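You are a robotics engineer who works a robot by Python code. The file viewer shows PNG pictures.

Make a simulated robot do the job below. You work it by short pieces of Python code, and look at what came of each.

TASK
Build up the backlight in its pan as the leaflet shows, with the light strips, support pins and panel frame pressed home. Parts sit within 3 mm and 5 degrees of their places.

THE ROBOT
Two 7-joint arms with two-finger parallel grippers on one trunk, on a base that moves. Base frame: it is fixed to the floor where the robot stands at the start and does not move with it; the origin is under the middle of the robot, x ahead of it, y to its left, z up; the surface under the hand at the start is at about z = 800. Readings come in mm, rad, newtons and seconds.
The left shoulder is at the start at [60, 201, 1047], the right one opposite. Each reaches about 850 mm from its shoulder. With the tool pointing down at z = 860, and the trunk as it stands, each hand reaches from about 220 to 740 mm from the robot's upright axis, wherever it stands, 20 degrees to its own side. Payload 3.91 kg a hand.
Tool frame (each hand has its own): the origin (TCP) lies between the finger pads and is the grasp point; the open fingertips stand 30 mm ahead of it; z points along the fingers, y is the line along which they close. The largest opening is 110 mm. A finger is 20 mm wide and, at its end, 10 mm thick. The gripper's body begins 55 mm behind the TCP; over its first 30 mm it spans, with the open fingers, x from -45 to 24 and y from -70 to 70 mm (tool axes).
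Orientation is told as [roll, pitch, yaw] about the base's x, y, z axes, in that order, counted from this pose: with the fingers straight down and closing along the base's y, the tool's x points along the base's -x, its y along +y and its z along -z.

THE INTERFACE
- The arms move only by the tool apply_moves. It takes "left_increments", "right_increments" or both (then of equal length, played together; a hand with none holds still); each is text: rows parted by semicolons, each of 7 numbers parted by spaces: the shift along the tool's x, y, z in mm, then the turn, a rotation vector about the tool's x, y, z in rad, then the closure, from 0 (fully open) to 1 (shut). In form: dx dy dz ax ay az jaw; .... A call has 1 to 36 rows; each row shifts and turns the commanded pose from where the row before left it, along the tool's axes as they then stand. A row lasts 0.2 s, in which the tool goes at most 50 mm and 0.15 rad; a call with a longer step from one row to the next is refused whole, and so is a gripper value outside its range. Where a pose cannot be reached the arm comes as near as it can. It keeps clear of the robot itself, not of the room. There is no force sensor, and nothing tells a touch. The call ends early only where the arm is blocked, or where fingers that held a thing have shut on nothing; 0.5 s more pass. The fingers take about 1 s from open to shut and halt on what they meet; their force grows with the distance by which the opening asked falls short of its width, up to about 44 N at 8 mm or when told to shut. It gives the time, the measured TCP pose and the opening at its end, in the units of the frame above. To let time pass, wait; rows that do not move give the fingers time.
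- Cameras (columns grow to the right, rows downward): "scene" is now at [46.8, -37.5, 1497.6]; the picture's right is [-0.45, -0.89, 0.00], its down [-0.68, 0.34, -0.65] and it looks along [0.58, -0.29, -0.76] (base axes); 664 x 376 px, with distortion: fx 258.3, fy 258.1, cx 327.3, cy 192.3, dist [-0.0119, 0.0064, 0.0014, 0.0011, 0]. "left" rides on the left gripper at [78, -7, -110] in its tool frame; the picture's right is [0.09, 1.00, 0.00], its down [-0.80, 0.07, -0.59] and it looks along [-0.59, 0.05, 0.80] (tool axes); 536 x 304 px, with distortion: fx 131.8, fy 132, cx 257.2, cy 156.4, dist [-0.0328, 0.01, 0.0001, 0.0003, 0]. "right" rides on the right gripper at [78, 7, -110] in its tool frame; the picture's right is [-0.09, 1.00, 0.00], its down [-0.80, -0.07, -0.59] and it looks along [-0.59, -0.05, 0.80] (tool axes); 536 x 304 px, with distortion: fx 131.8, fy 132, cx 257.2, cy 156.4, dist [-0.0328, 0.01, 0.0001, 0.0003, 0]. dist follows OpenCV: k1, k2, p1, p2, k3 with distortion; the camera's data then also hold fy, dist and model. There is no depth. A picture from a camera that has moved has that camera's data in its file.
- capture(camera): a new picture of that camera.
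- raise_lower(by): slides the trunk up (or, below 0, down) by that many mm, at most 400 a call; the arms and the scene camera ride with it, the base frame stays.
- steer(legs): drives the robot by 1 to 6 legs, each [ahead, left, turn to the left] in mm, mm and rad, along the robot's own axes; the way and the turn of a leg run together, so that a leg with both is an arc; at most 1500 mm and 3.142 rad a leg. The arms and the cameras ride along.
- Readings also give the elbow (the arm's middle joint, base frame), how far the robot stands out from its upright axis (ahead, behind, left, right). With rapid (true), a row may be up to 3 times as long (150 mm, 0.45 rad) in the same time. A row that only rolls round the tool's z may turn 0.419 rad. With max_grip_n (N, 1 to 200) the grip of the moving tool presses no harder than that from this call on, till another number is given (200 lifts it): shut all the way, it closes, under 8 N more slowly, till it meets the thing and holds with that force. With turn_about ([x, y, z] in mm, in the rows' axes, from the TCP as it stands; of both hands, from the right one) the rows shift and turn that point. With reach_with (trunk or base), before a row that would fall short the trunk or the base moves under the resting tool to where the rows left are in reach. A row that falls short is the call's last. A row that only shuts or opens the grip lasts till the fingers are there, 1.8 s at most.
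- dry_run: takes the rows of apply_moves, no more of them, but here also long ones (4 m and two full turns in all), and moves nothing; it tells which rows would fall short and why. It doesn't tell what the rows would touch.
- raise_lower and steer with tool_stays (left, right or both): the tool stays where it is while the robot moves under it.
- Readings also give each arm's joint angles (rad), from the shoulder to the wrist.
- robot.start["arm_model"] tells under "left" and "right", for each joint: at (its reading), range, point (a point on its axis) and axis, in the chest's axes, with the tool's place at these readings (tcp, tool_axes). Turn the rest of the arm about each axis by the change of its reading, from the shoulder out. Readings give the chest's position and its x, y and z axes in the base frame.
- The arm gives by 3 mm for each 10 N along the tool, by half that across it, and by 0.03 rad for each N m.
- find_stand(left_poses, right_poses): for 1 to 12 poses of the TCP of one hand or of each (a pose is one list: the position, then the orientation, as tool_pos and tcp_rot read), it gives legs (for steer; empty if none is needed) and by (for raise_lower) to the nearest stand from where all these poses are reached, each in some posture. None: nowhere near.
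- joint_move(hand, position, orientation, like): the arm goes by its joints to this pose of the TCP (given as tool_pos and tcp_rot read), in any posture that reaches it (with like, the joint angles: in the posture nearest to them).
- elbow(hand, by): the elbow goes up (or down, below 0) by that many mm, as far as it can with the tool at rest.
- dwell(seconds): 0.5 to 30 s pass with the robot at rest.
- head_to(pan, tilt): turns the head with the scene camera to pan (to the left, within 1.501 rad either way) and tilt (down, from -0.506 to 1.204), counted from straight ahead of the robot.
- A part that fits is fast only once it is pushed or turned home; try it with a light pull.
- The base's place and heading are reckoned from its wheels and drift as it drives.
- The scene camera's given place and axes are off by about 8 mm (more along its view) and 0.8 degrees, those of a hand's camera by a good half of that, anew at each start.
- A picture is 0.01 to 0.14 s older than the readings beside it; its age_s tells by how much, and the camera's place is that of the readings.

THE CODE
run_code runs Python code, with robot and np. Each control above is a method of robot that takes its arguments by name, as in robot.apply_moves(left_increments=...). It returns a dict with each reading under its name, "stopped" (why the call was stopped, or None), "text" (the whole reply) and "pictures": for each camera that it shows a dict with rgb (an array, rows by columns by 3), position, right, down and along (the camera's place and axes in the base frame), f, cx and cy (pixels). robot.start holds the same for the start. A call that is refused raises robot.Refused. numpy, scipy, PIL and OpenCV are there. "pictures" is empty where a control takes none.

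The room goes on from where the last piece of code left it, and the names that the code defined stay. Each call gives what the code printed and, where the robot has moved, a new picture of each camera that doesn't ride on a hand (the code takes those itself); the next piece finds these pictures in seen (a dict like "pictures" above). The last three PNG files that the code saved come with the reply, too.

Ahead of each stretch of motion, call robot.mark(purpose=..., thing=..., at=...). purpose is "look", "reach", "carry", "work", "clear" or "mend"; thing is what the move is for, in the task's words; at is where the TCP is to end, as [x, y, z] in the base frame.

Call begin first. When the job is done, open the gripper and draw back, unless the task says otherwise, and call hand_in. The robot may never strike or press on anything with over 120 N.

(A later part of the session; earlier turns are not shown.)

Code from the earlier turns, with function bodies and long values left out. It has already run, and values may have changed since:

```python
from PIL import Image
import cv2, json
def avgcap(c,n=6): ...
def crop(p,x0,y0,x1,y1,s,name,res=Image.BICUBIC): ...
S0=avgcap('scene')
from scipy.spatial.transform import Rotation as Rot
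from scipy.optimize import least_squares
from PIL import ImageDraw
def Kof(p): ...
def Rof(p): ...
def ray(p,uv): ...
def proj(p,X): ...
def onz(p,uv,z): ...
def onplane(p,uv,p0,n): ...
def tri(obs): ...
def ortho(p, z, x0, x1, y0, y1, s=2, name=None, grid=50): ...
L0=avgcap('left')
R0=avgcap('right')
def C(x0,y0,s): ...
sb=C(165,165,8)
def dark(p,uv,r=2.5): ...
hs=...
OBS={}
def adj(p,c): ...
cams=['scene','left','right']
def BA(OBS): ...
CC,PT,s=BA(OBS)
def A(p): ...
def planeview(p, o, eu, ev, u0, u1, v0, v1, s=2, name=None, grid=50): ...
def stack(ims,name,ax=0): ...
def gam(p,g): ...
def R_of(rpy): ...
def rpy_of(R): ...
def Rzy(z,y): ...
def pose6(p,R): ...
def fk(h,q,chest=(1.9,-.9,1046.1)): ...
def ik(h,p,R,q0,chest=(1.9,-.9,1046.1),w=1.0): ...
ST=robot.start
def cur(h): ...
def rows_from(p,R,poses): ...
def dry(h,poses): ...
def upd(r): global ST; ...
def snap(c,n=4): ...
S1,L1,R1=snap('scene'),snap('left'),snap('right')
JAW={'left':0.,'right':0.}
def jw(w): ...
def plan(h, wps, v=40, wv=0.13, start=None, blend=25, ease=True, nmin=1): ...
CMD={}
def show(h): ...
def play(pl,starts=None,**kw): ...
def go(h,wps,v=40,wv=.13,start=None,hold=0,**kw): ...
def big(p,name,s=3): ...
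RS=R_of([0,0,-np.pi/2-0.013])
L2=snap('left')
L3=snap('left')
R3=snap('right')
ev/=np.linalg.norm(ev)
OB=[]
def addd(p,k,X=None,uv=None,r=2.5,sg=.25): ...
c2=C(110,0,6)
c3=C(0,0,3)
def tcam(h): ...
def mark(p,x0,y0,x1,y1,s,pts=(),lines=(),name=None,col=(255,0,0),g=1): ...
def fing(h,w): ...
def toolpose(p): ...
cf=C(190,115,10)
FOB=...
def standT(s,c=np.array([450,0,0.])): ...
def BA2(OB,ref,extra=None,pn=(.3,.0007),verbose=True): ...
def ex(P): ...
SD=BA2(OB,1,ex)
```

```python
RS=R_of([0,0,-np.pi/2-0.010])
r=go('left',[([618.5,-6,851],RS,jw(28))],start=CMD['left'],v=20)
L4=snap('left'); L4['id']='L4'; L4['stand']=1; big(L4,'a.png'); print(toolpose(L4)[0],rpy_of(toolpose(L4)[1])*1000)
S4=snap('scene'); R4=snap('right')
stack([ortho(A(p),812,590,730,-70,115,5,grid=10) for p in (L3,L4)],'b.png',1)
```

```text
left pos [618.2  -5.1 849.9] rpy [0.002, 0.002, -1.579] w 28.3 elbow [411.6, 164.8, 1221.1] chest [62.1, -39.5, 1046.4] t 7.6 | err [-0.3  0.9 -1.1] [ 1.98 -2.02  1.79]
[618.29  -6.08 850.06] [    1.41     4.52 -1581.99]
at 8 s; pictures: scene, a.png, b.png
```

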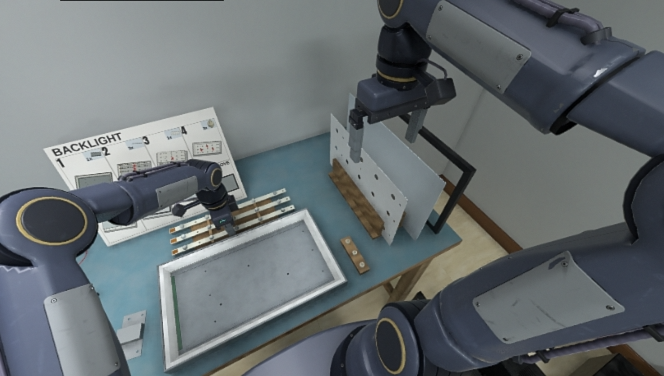

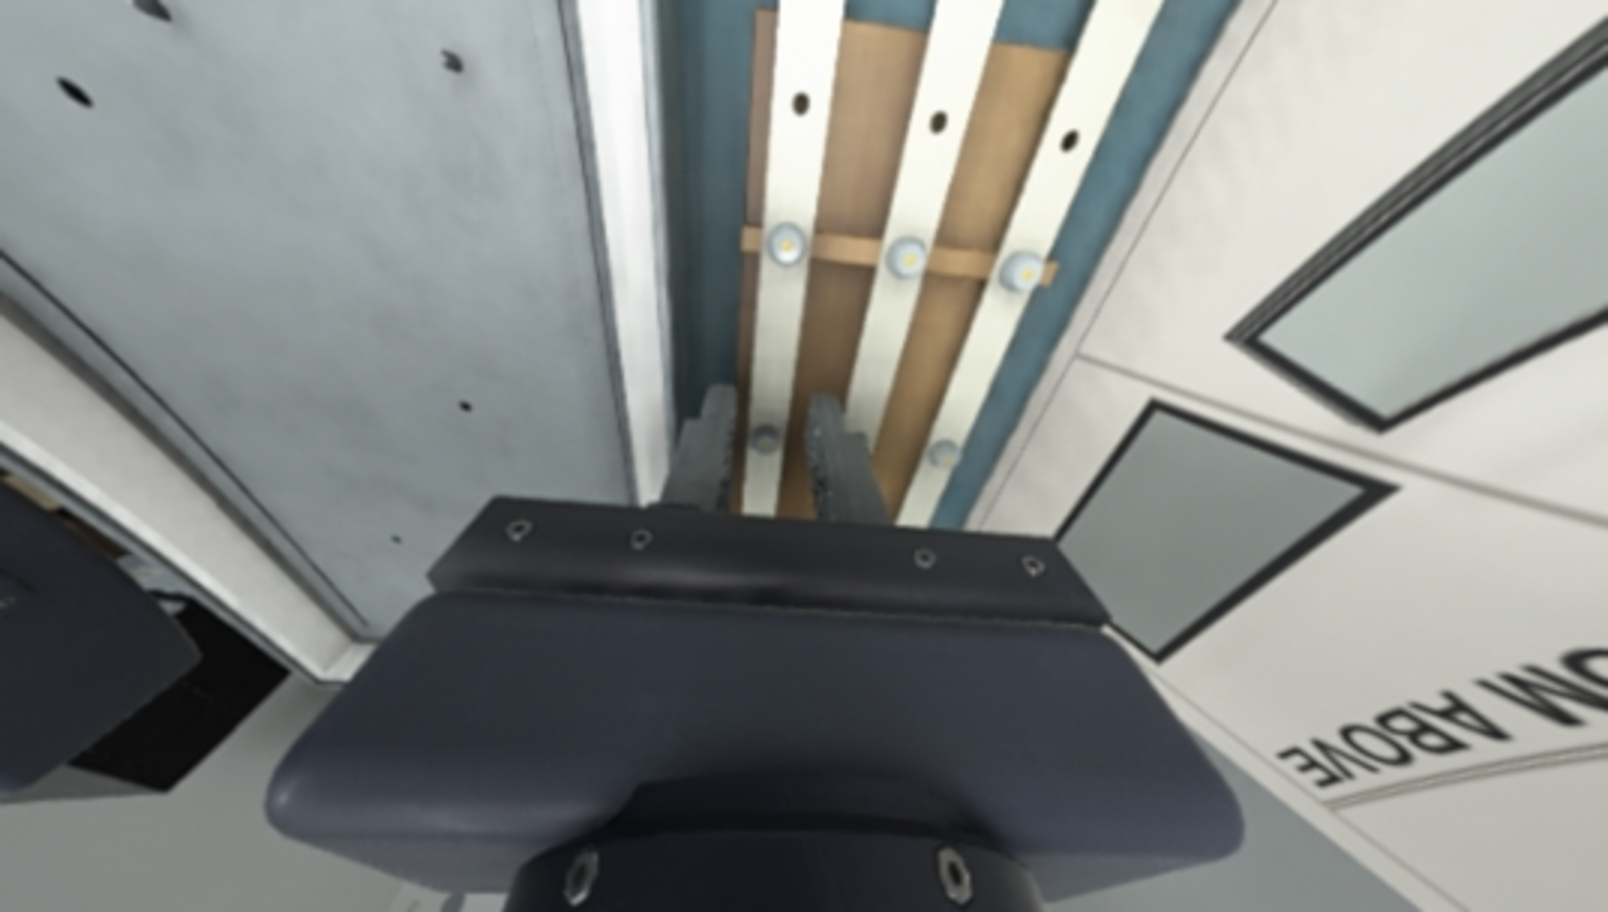

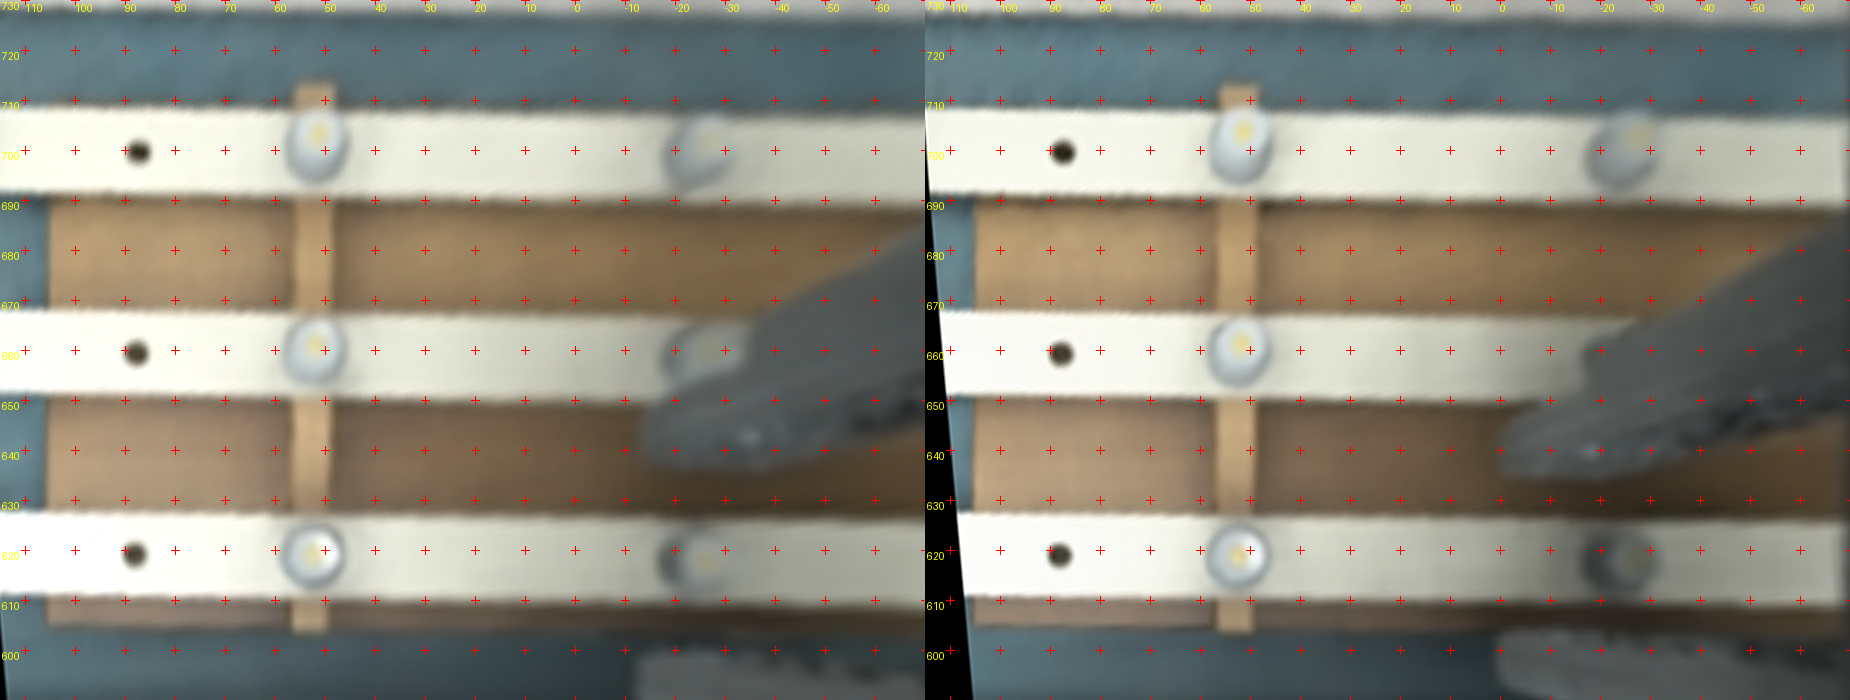

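```python
def spot(p,X,r=4.,s=4):
    # dark spot centroid in a rectified horizontal patch -> pixel
    q=A(p); X=np.array(X,float); g=p['rgb'].astype(np.float32).mean(2)
    for it in range(3):
        a=np.arange(-(r+3)*s,(r+3)*s+1)/s; U,V=np.meshgrid(a,a)
        uv=proj(q,X+np.c_[U.ravel(),V.ravel(),0*U.ravel()]).reshape(*U.shape,2).astype(np.float32)
        G=cv2.remap(g,uv[...,0],uv[...,1],cv2.INTER_CUBIC); d=np.hypot(U,V); ring=(d>r)&(d<r+2)
        c=np.linalg.lstsq(np.c_[np.ones(ring.sum()),U[ring],V[ring]],G[ring],rcond=None)[0]
        w=(c[0]+c[1]*U+c[2]*V-G)*(d<=r); w=np.clip(w-.25*w.max(),0,None)
        X=X+[(w*U).sum()/w.sum(),(w*V).sum()/w.sum(),0]
    return proj(q,X),X
def adds(p,k,X=None,r=4,sg=.2):
    uv,Y=spot(p,PT[k] if X is None else X,r); OB[:]=[o for o in OB if not(o[0] is p and o[1]==k)]; OB.append((p,k,uv,sg)); print(p['id'],k,uv,Y)
for p in (L3,L4):
    for k in ('H1','H2','H3','P1','P2'): adds(p,k)
    adds(p,'P3',r=7)
    for k in ('A1',): adds(p,k,r=5,sg=.7)
adds(L3,'A2',r=5,sg=.7)
for k in ('H1','H2','H3','G1','G2','G3'): adds(S1,k,r=4.5,sg=.35)
def ex2(P):
    return ex(P)+[(np.linalg.norm(P['A1']-P['A3'])-140)/.15,(np.linalg.norm(P['P1']-P['P3'])-180)/.3,(np.linalg.norm(P['H1']-P['H3'])-80)/.3]
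SD=BA2(OB,1,ex2,pn=(.45,.001))
for k in SD:
    if len(k)==2: print(k,PT[k],SD[k])
def edge(q,P0,P1,n,half=3,N=25,sign=0,ch=None,wid=1.):
    # finds an edge near segment P0-P1, searching along n (3D). returns points on it
    g=(q['rgb'].astype(np.float32).mean(2) if ch is None else ch(q['rgb'].astype(np.float32)))
    P0,P1,n=[np.array(a,float) for a in (P0,P1,n)]; t=np.arange(-half,half+.01,.1); out=[]; e=(P1-P0)/np.linalg.norm(P1-P0)
    for a in np.linspace(0,1,N):
        c=P0+a*(P1-P0); G=0
        for w in (-wid,0,wid):
            uv=proj(q,c+w*e+t[:,None]*n).astype(np.float32); G=G+cv2.remap(g,uv[None,:,0],uv[None,:,1],cv2.INTER_CUBIC)[0]
        d=np.gradient(G); d=np.abs(d) if sign==0 else sign*d
        d=np.clip(d-.5*d.max(),0,None)
        if d.sum()>0: out.append(c+n*(d*t).sum()/d.sum())
    return np.array(out)
def fitl(E,i=1,j=0,at=0):
    w=np.ones(len(E))
    for it in range(6):
        c=np.polyfit(E[:,i]-at,E[:,j],1,w=w); r=E[:,j]-np.polyval(c,E[:,i]-at); w=1/(1+(r/(2*np.median(np.abs(r))+.02))**2)
    return c[1],c[0]*1000,np.median(np.abs(r))
z=PT['H1'][2]
for xc in (618.5,658.6,698.8):
    for s in (-1,1): print(xc,s,np.array(fitl(edge(L4['fit'],[xc+s*8.3,100,z],[xc+s*8.3-1,5,z],[s,0,0],sign=-1))))
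print(onz(L4['fit'],c3(757,9),z),tri([(L2['fit'],c2(1148,533)),(L4['fit'],c3(757,9)),(L3['fit'],c3(768,45))]))
```

```text
L3 H1 [267.36  39.63] [619.06  88.14 811.3 ]
L3 H2 [305.07  44.65] [659.45  87.75 811.29]
L3 H3 [341.28  49.79] [699.87  87.29 811.29]
L3 P1 [75.04 40.25] [416.06  69.9  807.58]
L3 P2 [168.91 126.37] [485.34 -20.95 807.56]
L3 P3 [145.03 168.03] [ 414.5  -109.49  807.56]
L3 A1 [173.09  28.86] [521.95  88.83 808.67]
L4 H1 [266.54  34.15] [618.91  88.17 811.3 ]
L4 H2 [312.39  40.32] [659.37  87.85 811.29]
L4 H3 [356.06  46.56] [699.87  87.46 811.29]
L4 P1 [24.66 30.51] [416.23  69.78 807.58]
L4 P2 [154.72 135.03] [485.63 -20.62 807.56]
L4 P3 [131.69 179.36] [ 415.25 -109.23  807.56]
L4 A1 [150.72  20.45] [521.74  88.78 808.67]
L3 A2 [97.81 17.75] [451.24  89.64 808.67]
S1 H1 [199.16 241.89] [618.75  88.17 811.3 ]
S1 H2 [197.24 231.37] [658.59  87.55 811.29]
S1 H3 [195.35 221.31] [699.09  87.12 811.29]
S1 G1 [290.9  206.98] [ 616.73 -200.29  811.29]
S1 G2 [286.62 198.31] [ 656.93 -200.79  811.29]
S1 G3 [282.31 190.15] [ 697.28 -200.42  811.29]
scene [-0.38  4.77 13.73] [-0.12 -0.07  0.09] +- [2.43 3.06 1.66] [0.21 0.18 0.14]
left [0.09 3.79 1.14] [ 0.25  0.37 -0.42] +- [0.37 0.55 0.77] [0.09 0.1  0.11]
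right [ 2.96  1.42 -0.45] [-0.13  0.07 -0.04] +- [1.63 1.94 1.68] [0.19 0.16 0.15]
cost 24.114239712286306 stands [0] [[-0.04  0.02 -0.51]]
S0 [ 0.01 -0.05  0.05  0.28  0.06  0.08] rms 0.19 worst panNR 0.69
R0 [-0.04  0.07 -0.01 -0.16 -0.19  0.04] rms 0.19 worst panNR 0.63
L0 [ 0.1  -0.04 -0.11  0.32 -0.11  0.06] rms 0.22 worst panNL 0.93
S1 [-0.02  0.09 -0.02 -0.31 -0.08 -0.06] rms 0.08 worst H2 0.17
L1 [ 0.12  0.05 -0.04  0.11 -0.02  0.04] rms 0.11 worst P2 0.21
R1 [ 0.11 -0.03  0.01  0.07  0.24 -0.07] rms 0.09 worst A1 0.21
L2 [ 0.59 -0.17 -0.1   0.28  0.66  0.61] rms 0.08 worst P1 0.22
L3 [-0.23  0.09  0.24 -0.17  0.29 -0.66] rms 0.14 worst A1 0.42
L4 [-0.18  0.26  0.13 -0.49 -0.34 -0.22] rms 0.08 worst A1 0.21
A1 [521.45  88.31 808.69] [0.44 0.46 0.96]
A2 [451.45  89.17 808.71] [0.45 0.44 0.96]
A3 [381.46  90.03 808.7 ] [0.45 0.52 0.96]
B1 [ 518.76 -200.19  808.7 ] [0.77 0.73 0.96]
B2 [ 448.78 -199.32  808.69] [0.76 0.71 0.96]
B3 [ 378.82 -198.45  808.66] [0.76 0.75 0.96]
G1 [ 615.64 -199.81  812.34] [1.52 1.18 1.05]
G2 [ 655.86 -200.66  812.34] [1.59 1.21 1.05]
G3 [ 696.55 -201.05  812.34] [1.67 1.29 1.05]
H1 [618.78  87.6  812.34] [0.42 0.52 1.05]
H2 [658.86  87.23 812.34] [0.46 0.58 1.05]
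H3 [698.94  86.8  812.35] [0.52 0.64 1.04]
P1 [415.98  69.5  807.57] [0.49 0.47 0.93]
P2 [485.12 -21.28 807.54] [0.46 0.49 0.94]
P3 [ 414.19 -110.33  807.54] [0.6  0.54 0.94]
618.5 -1 [609.62  10.63   0.04]
618.5 1 [626.    10.85   0.07]
658.6 -1 [649.44  14.08   0.06]
658.6 1 [666.17  12.3    0.04]
698.8 -1 [689.58  12.54   0.06]
698.8 1 [706.36  12.52   0.03]
[605.13 104.64 812.34] (array([604.87, 106.61, 804.31]), [array([-0.1,  0. ]), array([0.1, 0.1]), array([-0. , -0.2])])
at 8 s; pictures: none, as the robot has not moved
```

```python
RS=R_of([0,-0.003,-np.pi/2-0.010])
r=go('left',[([618,-8,840.4],RS,jw(24))],start=CMD['left'],v=10)
L5=snap('left'); print(toolpose(L5)[0],rpy_of(toolpose(L5)[1])*1000)
def grip(h,j,**kw):
    r=upd(robot.apply_moves(**{h+'_increments':'0 0 0 0 0 0 %.4f'%j},**kw)); JAW[h]=j; show(h); return r
r=grip('left',1,max_grip_n=30); print(r['text'])
L6=snap('left'); print(toolpose(L6)[0],rpy_of(toolpose(L6)[1])*1000)
stack([mark(p,200,10,320,180,7,g=.75) for p in (L5,L6)],'a.png',1)
```

```text
left pos [617.9  -7.9 840.2] rpy [-0.003, -0.007, -1.581] w 24.1 elbow [416.4, 162.6, 1216.7] chest [62.1, -39.5, 1046.4] t 8.5 | err [-0.1  0.1 -0.2] [-3.97  3.04 -0.22]
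[617.07  -8.33 840.59] [   -4.49    -4.11 -1584.02]
left pos [618.3  -8.3 840.3] rpy [0.001, -0.007, -1.581] w 14.8 elbow [416.4, 162.6, 1216.7] chest [61.9, -39.5, 1046.4] t 10.0 | err [ 0.3 -0.3 -0.1] [-4.01 -0.96 -0.2 ]
time: 10.0
left_tool_pos: [618.3, -8.3, 840.3]
left_tcp_rot: [0.001, -0.007, -1.581]
left_width: 14.8
left_joint angles: [-0.192, 1.082, 0.197, 1.276, -0.613, 0.99, -0.892]
left_elbow: [416.4, 162.6, 1216.7]
right_tool_pos: [394.7, -335.5, 1202.8]
right_tcp_rot: [0.002, 0.003, -0.001]
right_width: 109.8
right_joint angles: [0.276, -0.112, 0.361, 1.559, -0.312, 1.712, 0.044]
right_elbow: [85.6, -344.4, 1364.7]
left joints allow a turn about the tool's z of: [2.269, -4.712]
trunk travel left (down, up): [-491.0, 99.0]
robot x, y, heading: [62.4, -37.4, -0.004]
stands out: [613.0, 287.0, 287.0, 368.0]
chest position: [61.9, -39.5, 1046.4]
chest axes: [[1.0, -0.0015, -0.0017], [0.0015, 1.0, 0.0006], [0.0017, -0.0006, 1.0]]
head pan, tilt: [-0.464, 0.867]
[618.04  -9.05 840.46] [    1.16    -7.03 -1582.01]
at 10 s; pictures: scene, a.png
```

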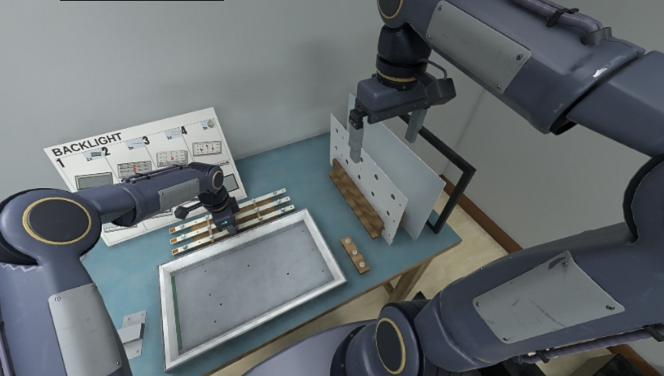

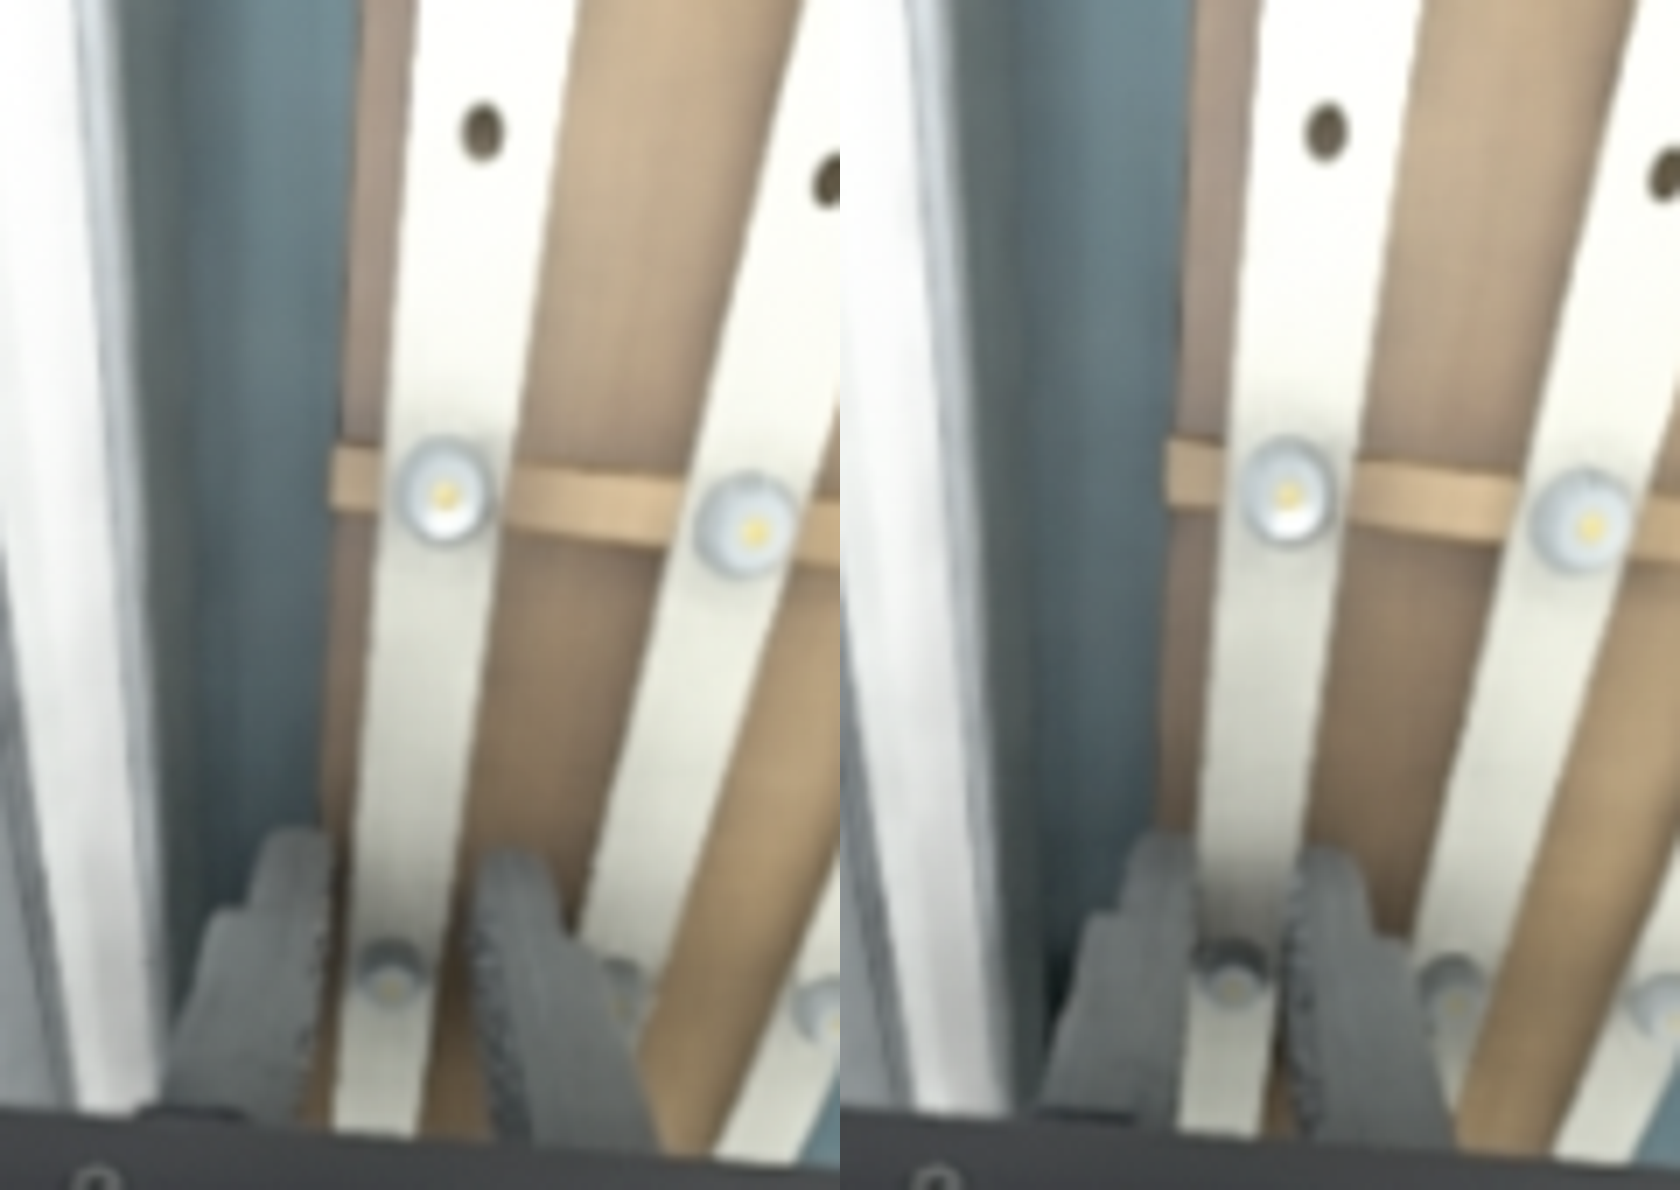

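```python
robot.mark(purpose='carry',thing='light strip',at=[380.5,-5.6,837])
RS=R_of([0,0,-np.pi/2-0.010])
r=go('left',[([618,-8,860],RS,None,12),([612,-8,882],RS,None,20)],start=CMD['left'])
L7=snap('left')
if ST['left_width']>12:
    r=go('left',[([560,-7,888],RS,None),([420,-6,880],RS,None),([385,-5.6,862],RS,None,25),([380.5,-5.6,848],RS,None,12)],start=CMD['left'])
L8=snap('left'); S8=snap('scene'); R8=snap('right'); big(L8,'a.png')
stack([mark(p,200,10,320,180,5,g=.75) for p in (L6,L7,L8)],'b.png',1)
crop(R8,280,50,430,130,10,'c.png')
```

```text
left pos [613.2 -10.  883.4] rpy [0.001, -0.007, -1.581] w 14.8 elbow [398.3, 164.2, 1239.3] chest [62.0, -39.5, 1046.4] t 11.2 | err [ 1.2 -2.   1.4] [-7.01 -0.93 -0.2 ]
left pos [379.3  -5.8 849.7] rpy [0.005, 0.003, -1.582] w 14.8 elbow [322.7, 152.2, 1314.8] chest [61.5, -39.5, 1046.4] t 13.5 | err [-1.2 -0.2  1.7] [ 2.95 -5.03 -1.21]
at 13 s; pictures: scene, a.png, b.png, c.png
```

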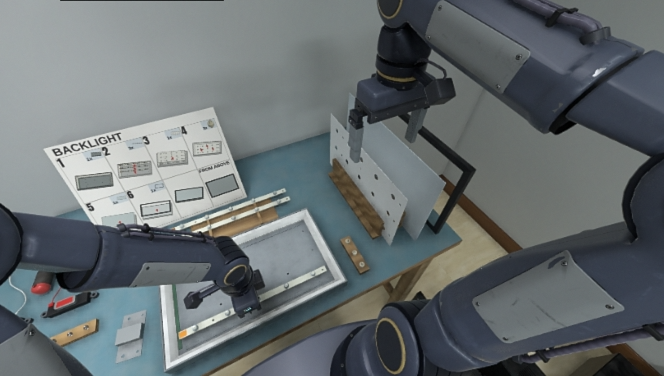

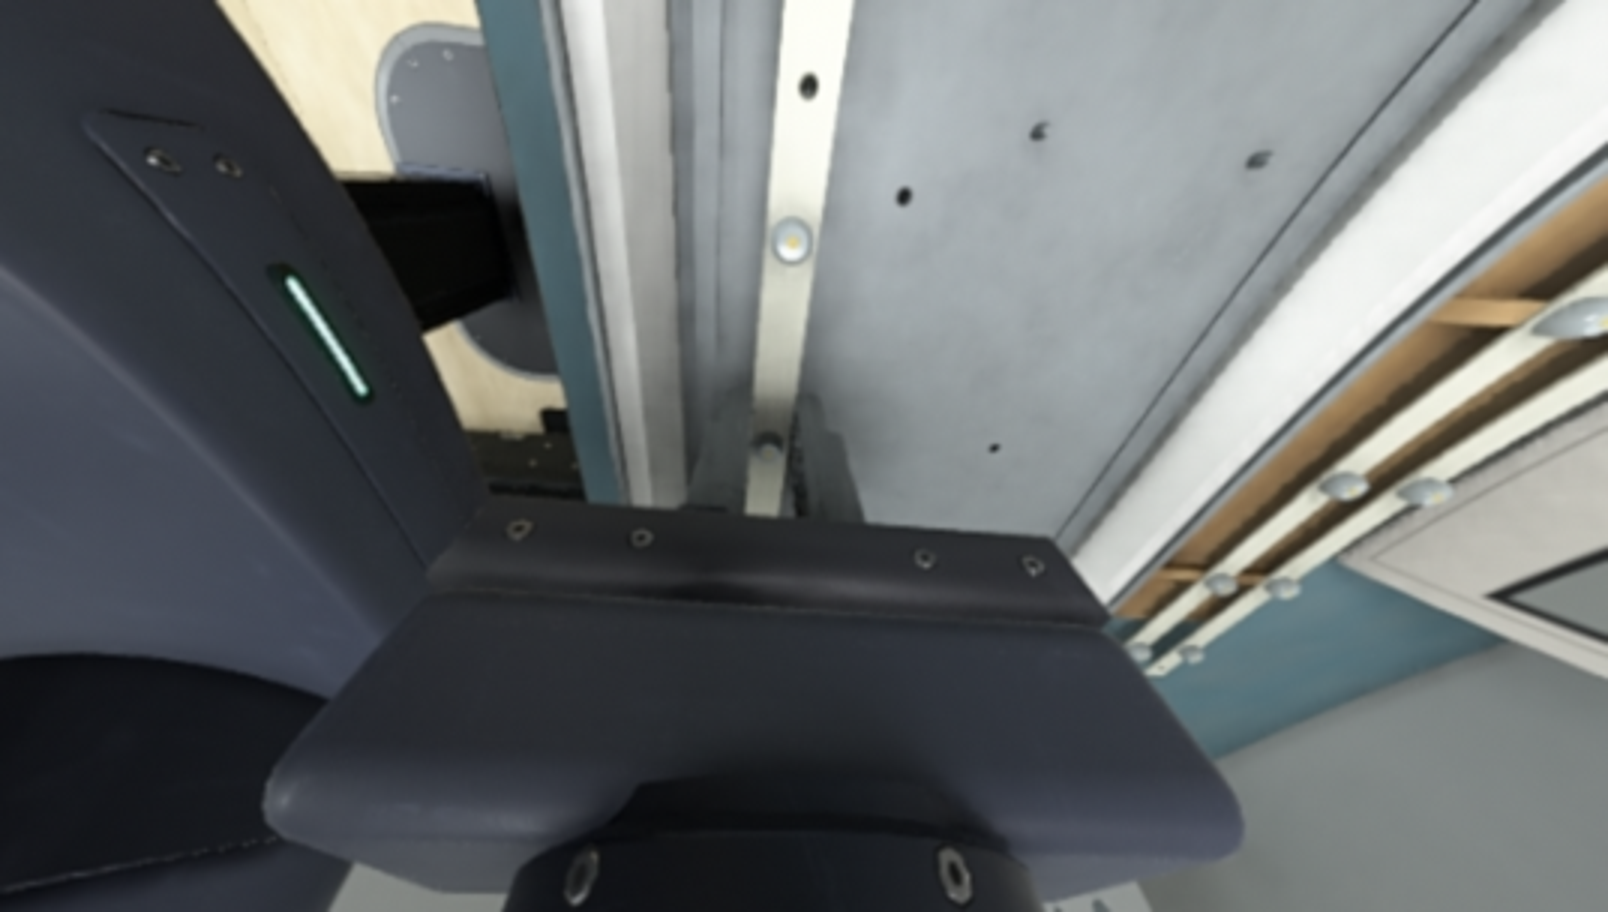

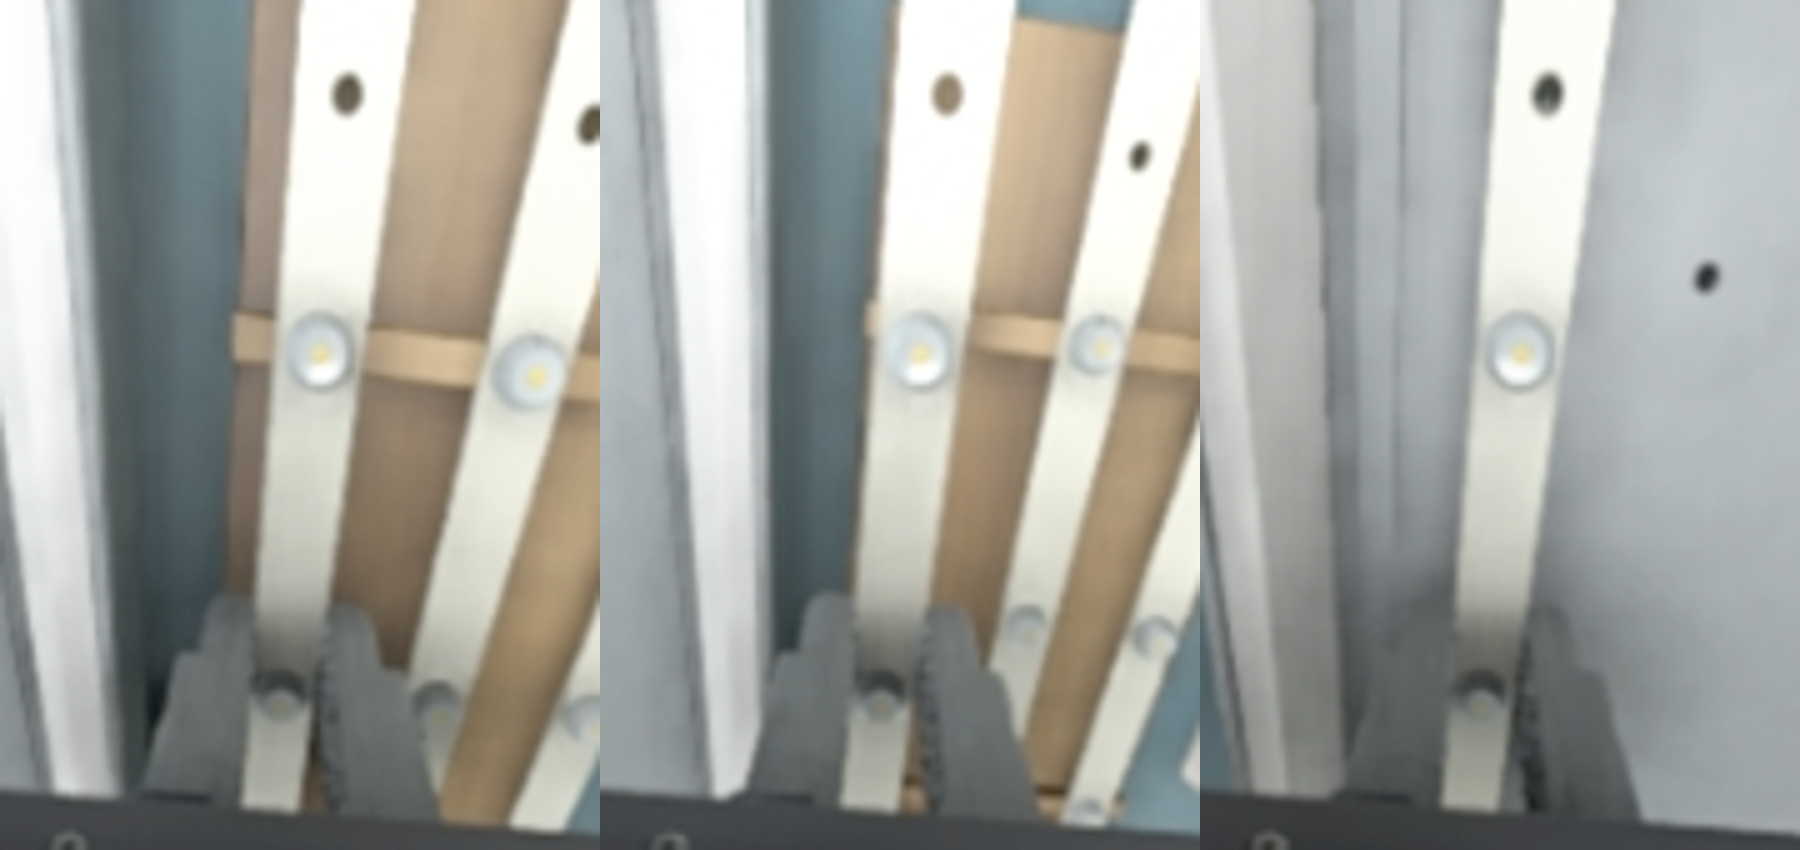

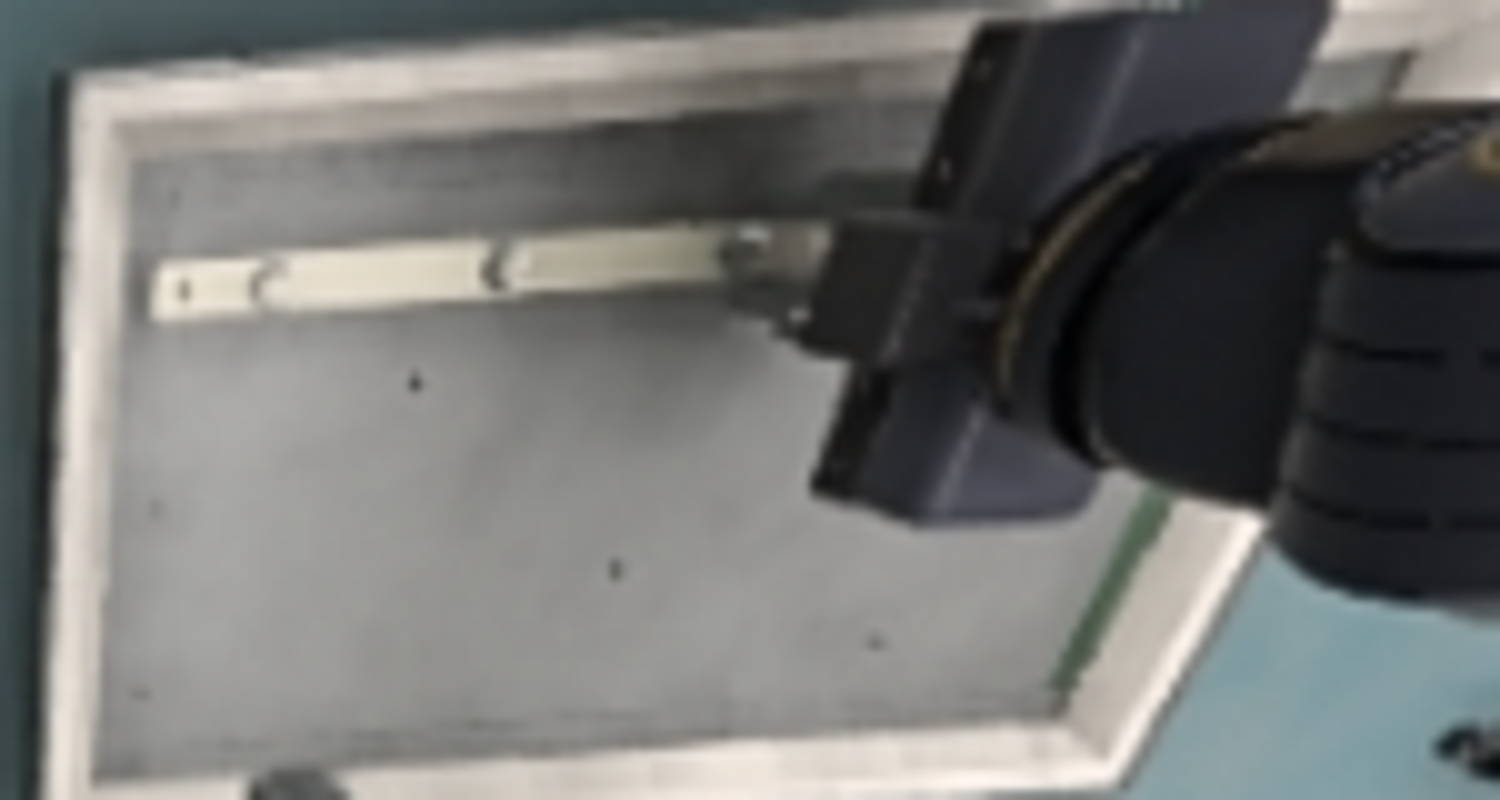

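```python
for p,n in ((L8,'L8'),(L7,'L7'),(L6,'L6'),(R8,'R8'),(S8,'S8')): p['id']=n; p['stand']=1
for k in ('P1','P2'): adds(L8,k)
for k in ('A1','A2'): adds(L8,k,r=5,sg=.7)
for k in ('P1','P2','H2','H3'): adds(L7,k)
adds(L7,'P3',r=7)
for k in ('P2','H1','H2','H3'): adds(L6,k)
adds(L6,'P3',r=7)
for k in ('P2','P3','B1','B2','A1'): adds(R8,k,r=7,sg=.25)
for k in ('P3','B1','B2','G2','G3'): adds(S8,k,r=5,sg=.25)
SD=BA2(OB,1,ex2,pn=(.45,.001))
for k in SD:
    if len(k)==2: print(k,PT[k],SD[k])
q=L8['fit']
ims=[ortho(q,807.5,300,600,-60,115,3,grid=20),ortho(q,821.5,300,600,-60,115,3,grid=20)]
stack(ims,'a.png',1)
crop(L8,245,15,375,75,14,'b.png')
```

```text
L8 P1 [300.86  65.07] [418.06  69.49 807.57]
L8 P2 [330.99 148.91] [487.35 -21.84 807.54]
L8 A1 [418.43  53.16] [524.26  88.19 808.69]
L8 A2 [345.45  43.86] [453.46  88.79 808.71]
L7 P1 [77.68 36.29] [415.88  68.68 807.57]
L7 P2 [171.12 123.07] [484.88 -21.61 807.54]
L7 H2 [307.47  40.81] [657.98  86.72 812.34]
L7 H3 [343.41  45.95] [697.85  86.34 812.35]
L7 P3 [147.21 165.24] [ 413.85 -111.05  807.54]
L6 P2 [149.29 136.77] [485.26 -21.63 807.54]
L6 H1 [269.03  28.42] [619.71  86.69 812.34]
L6 H2 [317.92  34.46] [658.68  86.75 812.34]
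L6 H3 [365.5   41.33] [698.65  86.32 812.35]
L6 P3 [126.9  182.34] [ 413.87 -111.22  807.54]
R8 P2 [341.09 106.52] [486.03 -21.8  807.54]
R8 P3 [321.03  87.88] [ 414.99 -110.57  807.54]
R8 B1 [293.58 118.94] [ 519.85 -198.99  808.7 ]
R8 B2 [295.12 100.47] [ 449.83 -198.34  808.69]
R8 A1 [367.09 113.82] [522.36  88.74 808.69]
S8 P3 [287.45 273.27] [ 414.28 -110.77  807.54]
S8 B1 [302.46 230.79] [ 518.51 -199.83  808.7 ]
S8 B2 [311.9  249.35] [ 448.96 -199.58  808.69]
S8 G2 [286.45 198.39] [ 656.2  -201.03  812.34]
S8 G3 [282.24 190.28] [ 696.25 -200.93  812.34]
scene [-1.26  4.15 14.11] [-0.16 -0.02  0.07] +- [2.36 2.85 1.6 ] [0.2  0.18 0.13]
left [0.08 3.82 1.13] [ 0.26  0.36 -0.44] +- [0.33 0.53 0.74] [0.08 0.08 0.09]
right [ 3.    1.46 -0.44] [-0.1   0.06 -0.02] +- [1.53 1.86 1.61] [0.19 0.15 0.13]
cost 43.124772243585504 stands [0] [[ 0.3  -0.02 -0.43]]
S0 [ 0.04 -0.03  0.03  0.17  0.13  0.05] rms 0.19 worst panNR 0.71
R0 [ 0.02  0.1   0.03 -0.26 -0.1   0.06] rms 0.19 worst panNR 0.65
L0 [ 0.06 -0.06 -0.11  0.37 -0.12  0.15] rms 0.22 worst panNL 0.96
S1 [-0.02  0.06  0.02 -0.22 -0.06 -0.09] rms 0.07 worst B2 0.15
L1 [ 0.06  0.12  0.03 -0.09  0.04 -0.03] rms 0.11 worst P2 0.23
R1 [ 0.12  0.06  0.06 -0.22  0.18  0.08] rms 0.09 worst A1 0.2
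L2 [ 0.72 -0.1   0.07  0.09  0.81  0.37] rms 0.09 worst P1 0.23
L3 [-0.14  0.15  0.38 -0.46  0.22 -0.78] rms 0.15 worst A1 0.45
L4 [-0.11  0.31  0.26 -0.89 -0.53 -0.41] rms 0.14 worst H1 0.28
L8 [-1.27 -0.22  0.3   0.09 -0.44 -0.49] rms 0.24 worst A2 0.53
L7 [ 0.61  0.07 -0.55  0.32 -0.18  0.92] rms 0.06 worst P1 0.11
L6 [-0.14 -0.09 -0.35  0.55  0.53  0.1 ] rms 0.29 worst H1 0.73
R8 [-0.07 -0.13 -0.09  0.42 -0.04 -0.16] rms 0.12 worst P2 0.22
S8 [-0.02 -0.   -0.02  0.02 -0.07  0.06] rms 0.07 worst B1 0.15
A1 [521.61  88.14 809.06] [0.4  0.43 0.89]
A2 [451.62  88.98 809.06] [0.4  0.4  0.89]
A3 [381.64  89.83 809.06] [0.41 0.46 0.89]
B1 [ 518.85 -200.04  809.07] [0.62 0.67 0.89]
B2 [ 448.89 -199.19  809.07] [0.62 0.64 0.89]
B3 [ 378.94 -198.33  809.03] [0.62 0.67 0.89]
G1 [ 616.14 -199.9   811.87] [1.44 1.15 1.02]
G2 [ 656.49 -200.88  811.87] [1.25 1.   1.02]
G3 [ 696.81 -201.01  811.87] [1.34 1.06 1.02]
H1 [618.99  87.38 811.87] [0.39 0.48 1.02]
H2 [658.89  87.17 811.87] [0.41 0.52 1.02]
H3 [699.05  86.74 811.88] [0.48 0.57 1.01]
P1 [416.33  69.34 807.91] [0.44 0.41 0.87]
P2 [485.28 -21.3  807.87] [0.38 0.44 0.87]
P3 [ 414.32 -110.42  807.88] [0.48 0.48 0.87]
at 13 s; pictures: a.png, b.png
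```

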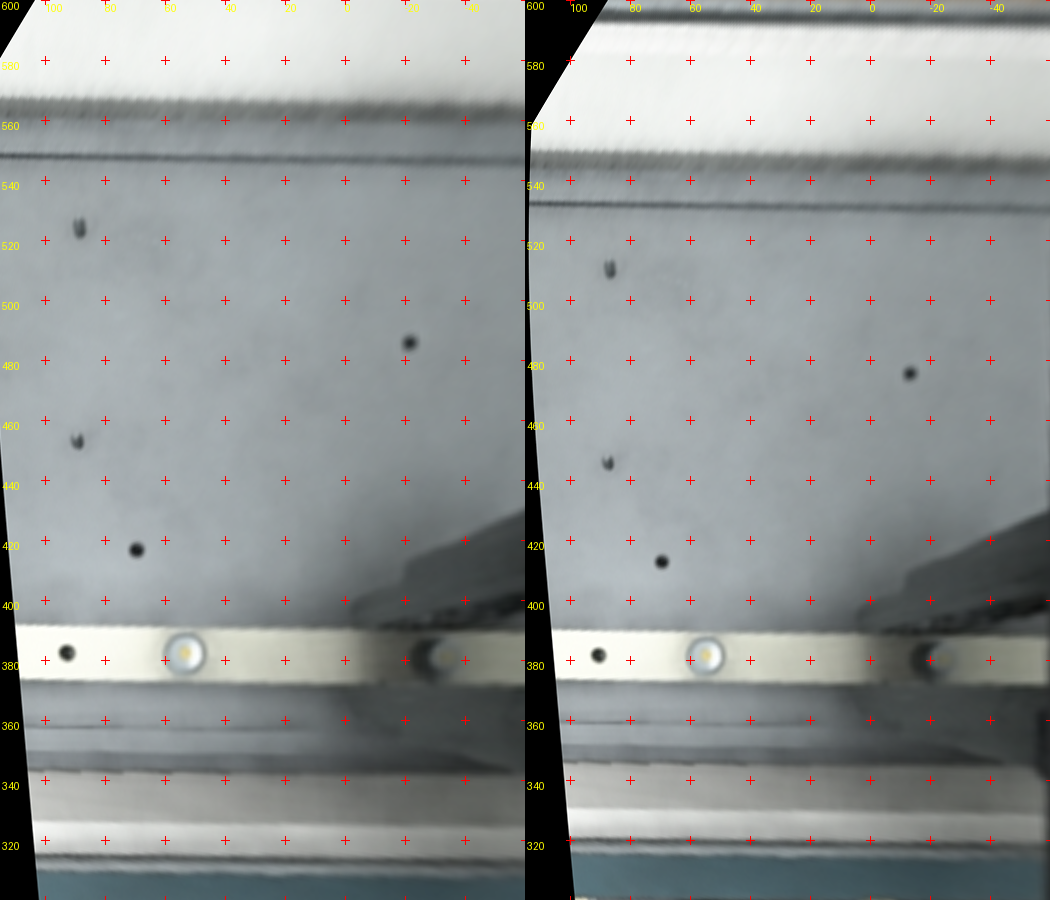

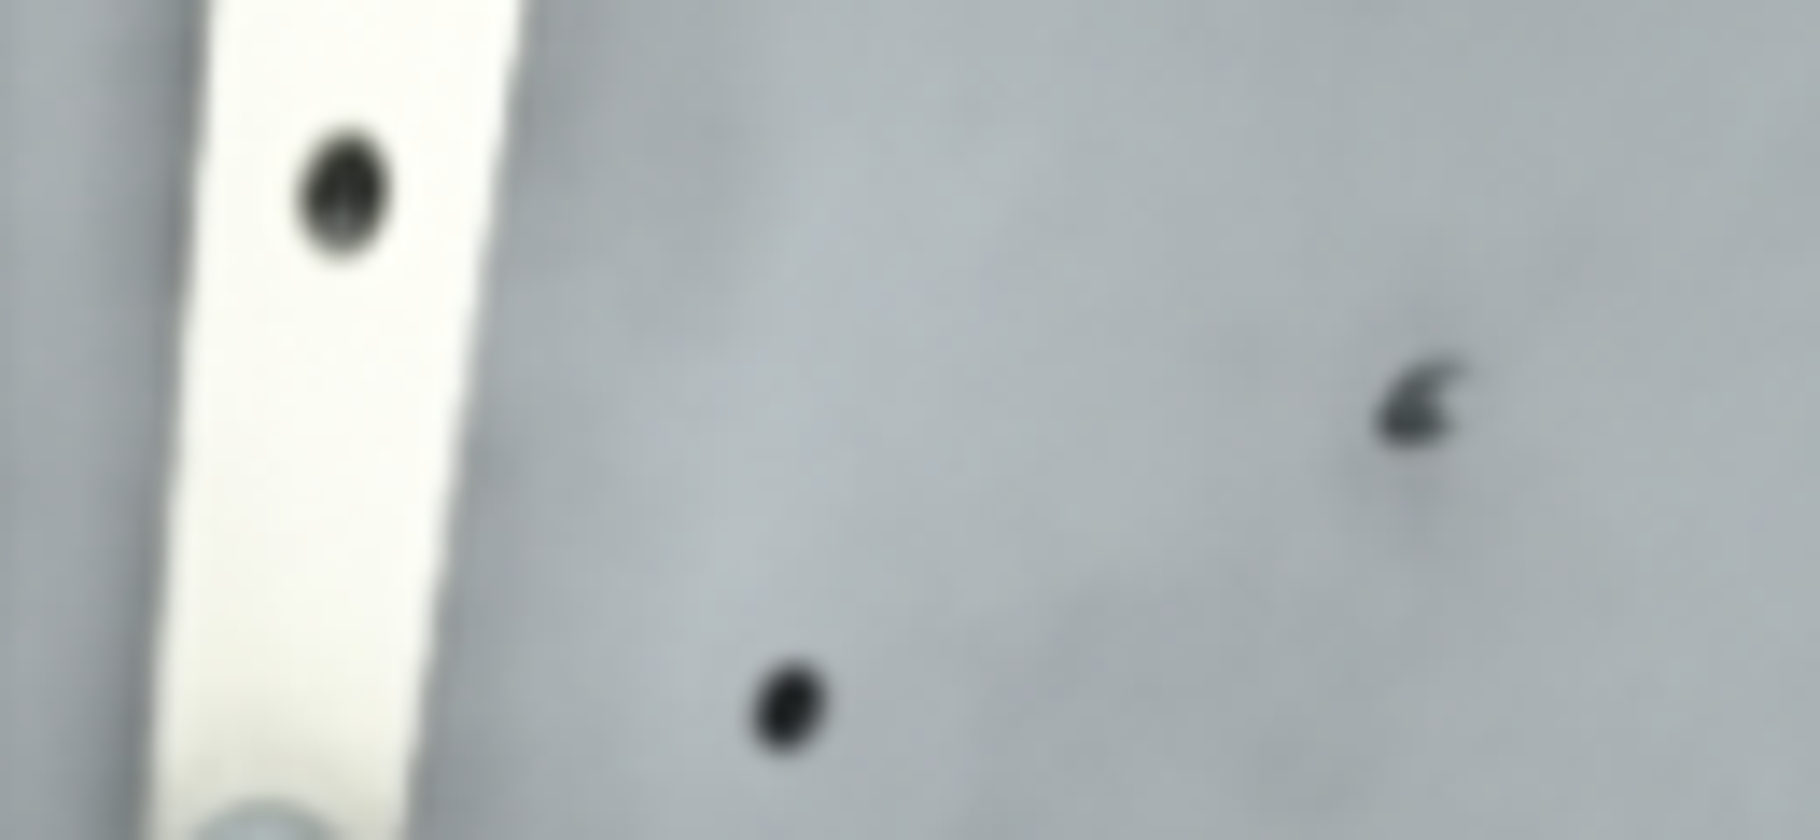

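```python
OB[:]=[o for o in OB if not(o[0] is L6 and o[1]=='H1')]
SD=BA2(OB,1,ex2,pn=(.55,.001),verbose=False)
print({k:PT[k] for k in ('A3','B3','P1','H2')})
def resect(p,ks,pn=(.7,.0012),rr=None,verbose=True):
    obs=[]
    for k in ks:
        far=np.linalg.norm(PT[k]-p['position'])>270
        r=rr or (6.5 if far else 5 if k[0] in 'AB' else 4)
        obs.append((PT[k],spot(p,PT[k],r)[0],.2 if (k[0] not in 'AB' or far) else .6))
    def f(x):
        q=A(adj(p,x)); return np.r_[np.concatenate([(proj(q,X)-uv)/s for X,uv,s in obs]),x[:3]/pn[0],x[3:]/pn[1]]
    s=least_squares(f,np.zeros(6),x_scale=[1,1,1,.002,.002,.002],loss='soft_l1',f_scale=2)
    if verbose: print('resect',s.x*[1,1,1,1e3,1e3,1e3],s.fun[:-6])
    q=A(adj(p,s.x)); q.pop('fit',None); p['fit']=q; return q
def fitpose(q):
    t=A(tcam(q['cam'])); R=Rof(q)@Rof(t).T; return q['position']-R@t['position'],R
def strip_in_tool(p,zt=28.3,tilt=0):
    t=A(tcam('left')); t['rgb']=p['rgb']
    E=[edge(t,[105,s*8.2,zt],[18,s*8.2,zt],[0,s,0],sign=-1) for s in (1,-1)]
    f=[fitl(e,0,1) for e in E]; y0=(f[0][0]+f[1][0])/2; sl=(f[0][1]+f[1][1])/2000
    tt=tcam('left'); tt['rgb']=p['rgb']; H=spot(tt,[96,y0+96*sl,zt],4.5)[1]
    print('strip in tool: y0 %.2f slope %.1f width %.2f dslope %.1f hole'%(y0,sl*1e3,f[0][0]-f[1][0],f[0][1]-f[1][1]),H)
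    return H,H+288.2*np.array([-1,-sl,0])
Ht,Gt=strip_in_tool(L7); strip_in_tool(L8)
p,R=fitpose(L6['fit']); print('at pick',p,rpy_of(R)*1e3,p+R@Ht,p+R@Gt)
q=L8['fit']; p,R=fitpose(q); print('now',p,rpy_of(R)*1e3,p+R@Ht-PT['A3'],p+R@Gt-PT['B3'])
print(np.array(fitl(edge(q,[344.5,100,807.5],[343,-30,807.5],[1,0,0],sign=-1,half=2.5))))
print(np.array(fitl(edge(q,[326.5,100,807.5],[325,-30,807.5],[1,0,0],sign=-1,half=2.5))))
print(np.array(fitl(edge(q,[547.5,100,807.5],[546,-30,807.5],[1,0,0],sign=-1,half=2.5))))
for pp in (R8,S8):
    uv,_=spot(pp,p+R@Gt,5); print(pp['id'],onz(pp['fit'],uv,(p+R@Gt)[2])-PT['B3'])
    zz=(p+R@Gt)[2]
    f=[fitl(edge(pp['fit'],[379.5+s*8.3,-110,zz],[379+s*8.3,-203,zz],[s,0,0],sign=-1,half=5),at=-198.3) for s in (1,-1)]; print(np.array(f),np.mean(f,0))
```

```text
scene [-0.96  4.47 13.9 ] [-0.14 -0.03  0.1 ] +- [2.37 2.89 1.63] [0.21 0.18 0.13]
left [0.12 3.75 1.1 ] [ 0.24  0.34 -0.42] +- [0.34 0.54 0.75] [0.09 0.09 0.1 ]
right [ 2.93  1.34 -0.58] [-0.11  0.06 -0.  ] +- [1.54 1.86 1.64] [0.19 0.15 0.14]
cost 31.983569572196927 stands [0] [[ 0.3   0.02 -0.44]]
{'A3': array([381.64,  89.87, 809.08]), 'B3': array([ 378.85, -198.32,  809.05]), 'P1': array([416.31,  69.38, 807.91]), 'H2': array([658.75,  87.05, 812.44])}
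strip in tool: y0 0.41 slope 1.9 width 16.49 dslope 1.9 hole [96.08  0.57 28.3 ]
strip in tool: y0 0.46 slope 2.3 width 16.31 dslope -0.1 hole [96.23  0.68 28.3 ]
at pick [618.11  -8.78 840.6 ] [    1.36    -6.75 -1581.99] [619.79  87.1  811.65] [ 616.01 -201.07  813.6 ]
now [379.61  -5.59 849.46] [    2.85     0.56 -1583.14] [-0.19  0.62 12.13] [-1.51  0.64 12.  ]
[341.6   10.03   0.12]
[324.83  13.34   0.05]
[545.1   16.29   0.03]
R8 [-1.38  0.86 12.  ]
[[385.51  15.76   0.3 ]
 [369.12  11.02   0.29]] [377.31  13.39   0.29]
S8 [-1.55  1.17 12.  ]
[[385.7   12.71   0.15]
 [369.36  11.98   0.1 ]] [377.53  12.35   0.13]
at 13 s; pictures: none, as the robot has not moved
```

```python
def nudge(h,d=(0,0,0),w=(0,0,0),j=None,v=8,hold=0,**kw):
    p,R=CMD[h]
    return go(h,[(p+np.array(d,float),Rot.from_rotvec(w).as_matrix()@R,j)],start=CMD[h],v=v,hold=hold,**kw)
pp,Rp=fitpose(L6['fit'])
def lev(X,z=812.4):
    W=pp+Rp@X; W[2]=z; return Rp.T@(W-pp)
Ht,Gt=lev(Ht),lev(Gt); print(Ht,Gt)
def chk(row,ks,ext=True):
    L=snap('left'); q=resect(L,ks); p,R=fitpose(q); a,b=PT['A%d'%row],PT['B%d'%row]
    print('tool',p,rpy_of(R)*1e3,'A err',p+R@Ht-a,'B err',p+R@Gt-b)
    strip_in_tool(L)
    out=[L]
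    if ext:
        for c,ref in (('right',R8),('scene',S8)):
            P_=snap(c); qq=dict(ref['fit']); qq['rgb']=P_['rgb']; zz=(p+R@Gt)[2]; P_['fit']=qq
            f=[fitl(edge(qq,[b[0]+.8+s*8.3,-110,zz],[b[0]+s*8.3,-203,zz],[s,0,0],sign=-1,half=5),at=b[1]) for s in (1,-1)]
            print(c,'B edge err %.2f slope %.1f'%(np.mean(f,0)[0]-b[0],np.mean(f,0)[1]),'P3',onz(qq,spot(P_,PT['P3'],6)[0],PT['P3'][2])-PT['P3']); out.append(P_)
    return out
nudge('left',[.6,-.65,-5.3],[-.005,0,.004])
L9,R9,S9=chk(3,['P1','P2','A1','A2']); crop(L9,245,15,375,75,10,'a.png')
```

```text
[96.08  0.57 27.55] [-192.11    0.01   29.5 ]
left pos [380.7  -5.5 843.4] rpy [-0.002, -0.004, -1.572] w 14.8 elbow [324.5, 151.6, 1316.7] chest [61.5, -39.5, 1046.4] t 14.1 | err [-0.4   0.75  0.7 ] [1.01 2.04 4.79]
resect [-0.55 -0.31 -0.78  0.18 -0.38  0.21] [-0.1  -0.38 -0.35  0.65 -0.37  0.32  0.85 -0.87]
tool [381.59  -5.78 844.41] [   -2.89    -4.88 -1571.9 ] A err [0.54 0.29 7.31] B err [2.45 0.29 6.8 ]
strip in tool: y0 0.46 slope 2.7 width 16.27 dslope 0.5 hole [96.14  0.74 28.3 ]
right B edge err 2.05 slope 4.7 P3 [-0.   -0.36  0.  ]
scene B edge err 2.76 slope 1.4 P3 [ 0.05 -0.2   0.  ]
at 14 s; pictures: scene, a.png
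```

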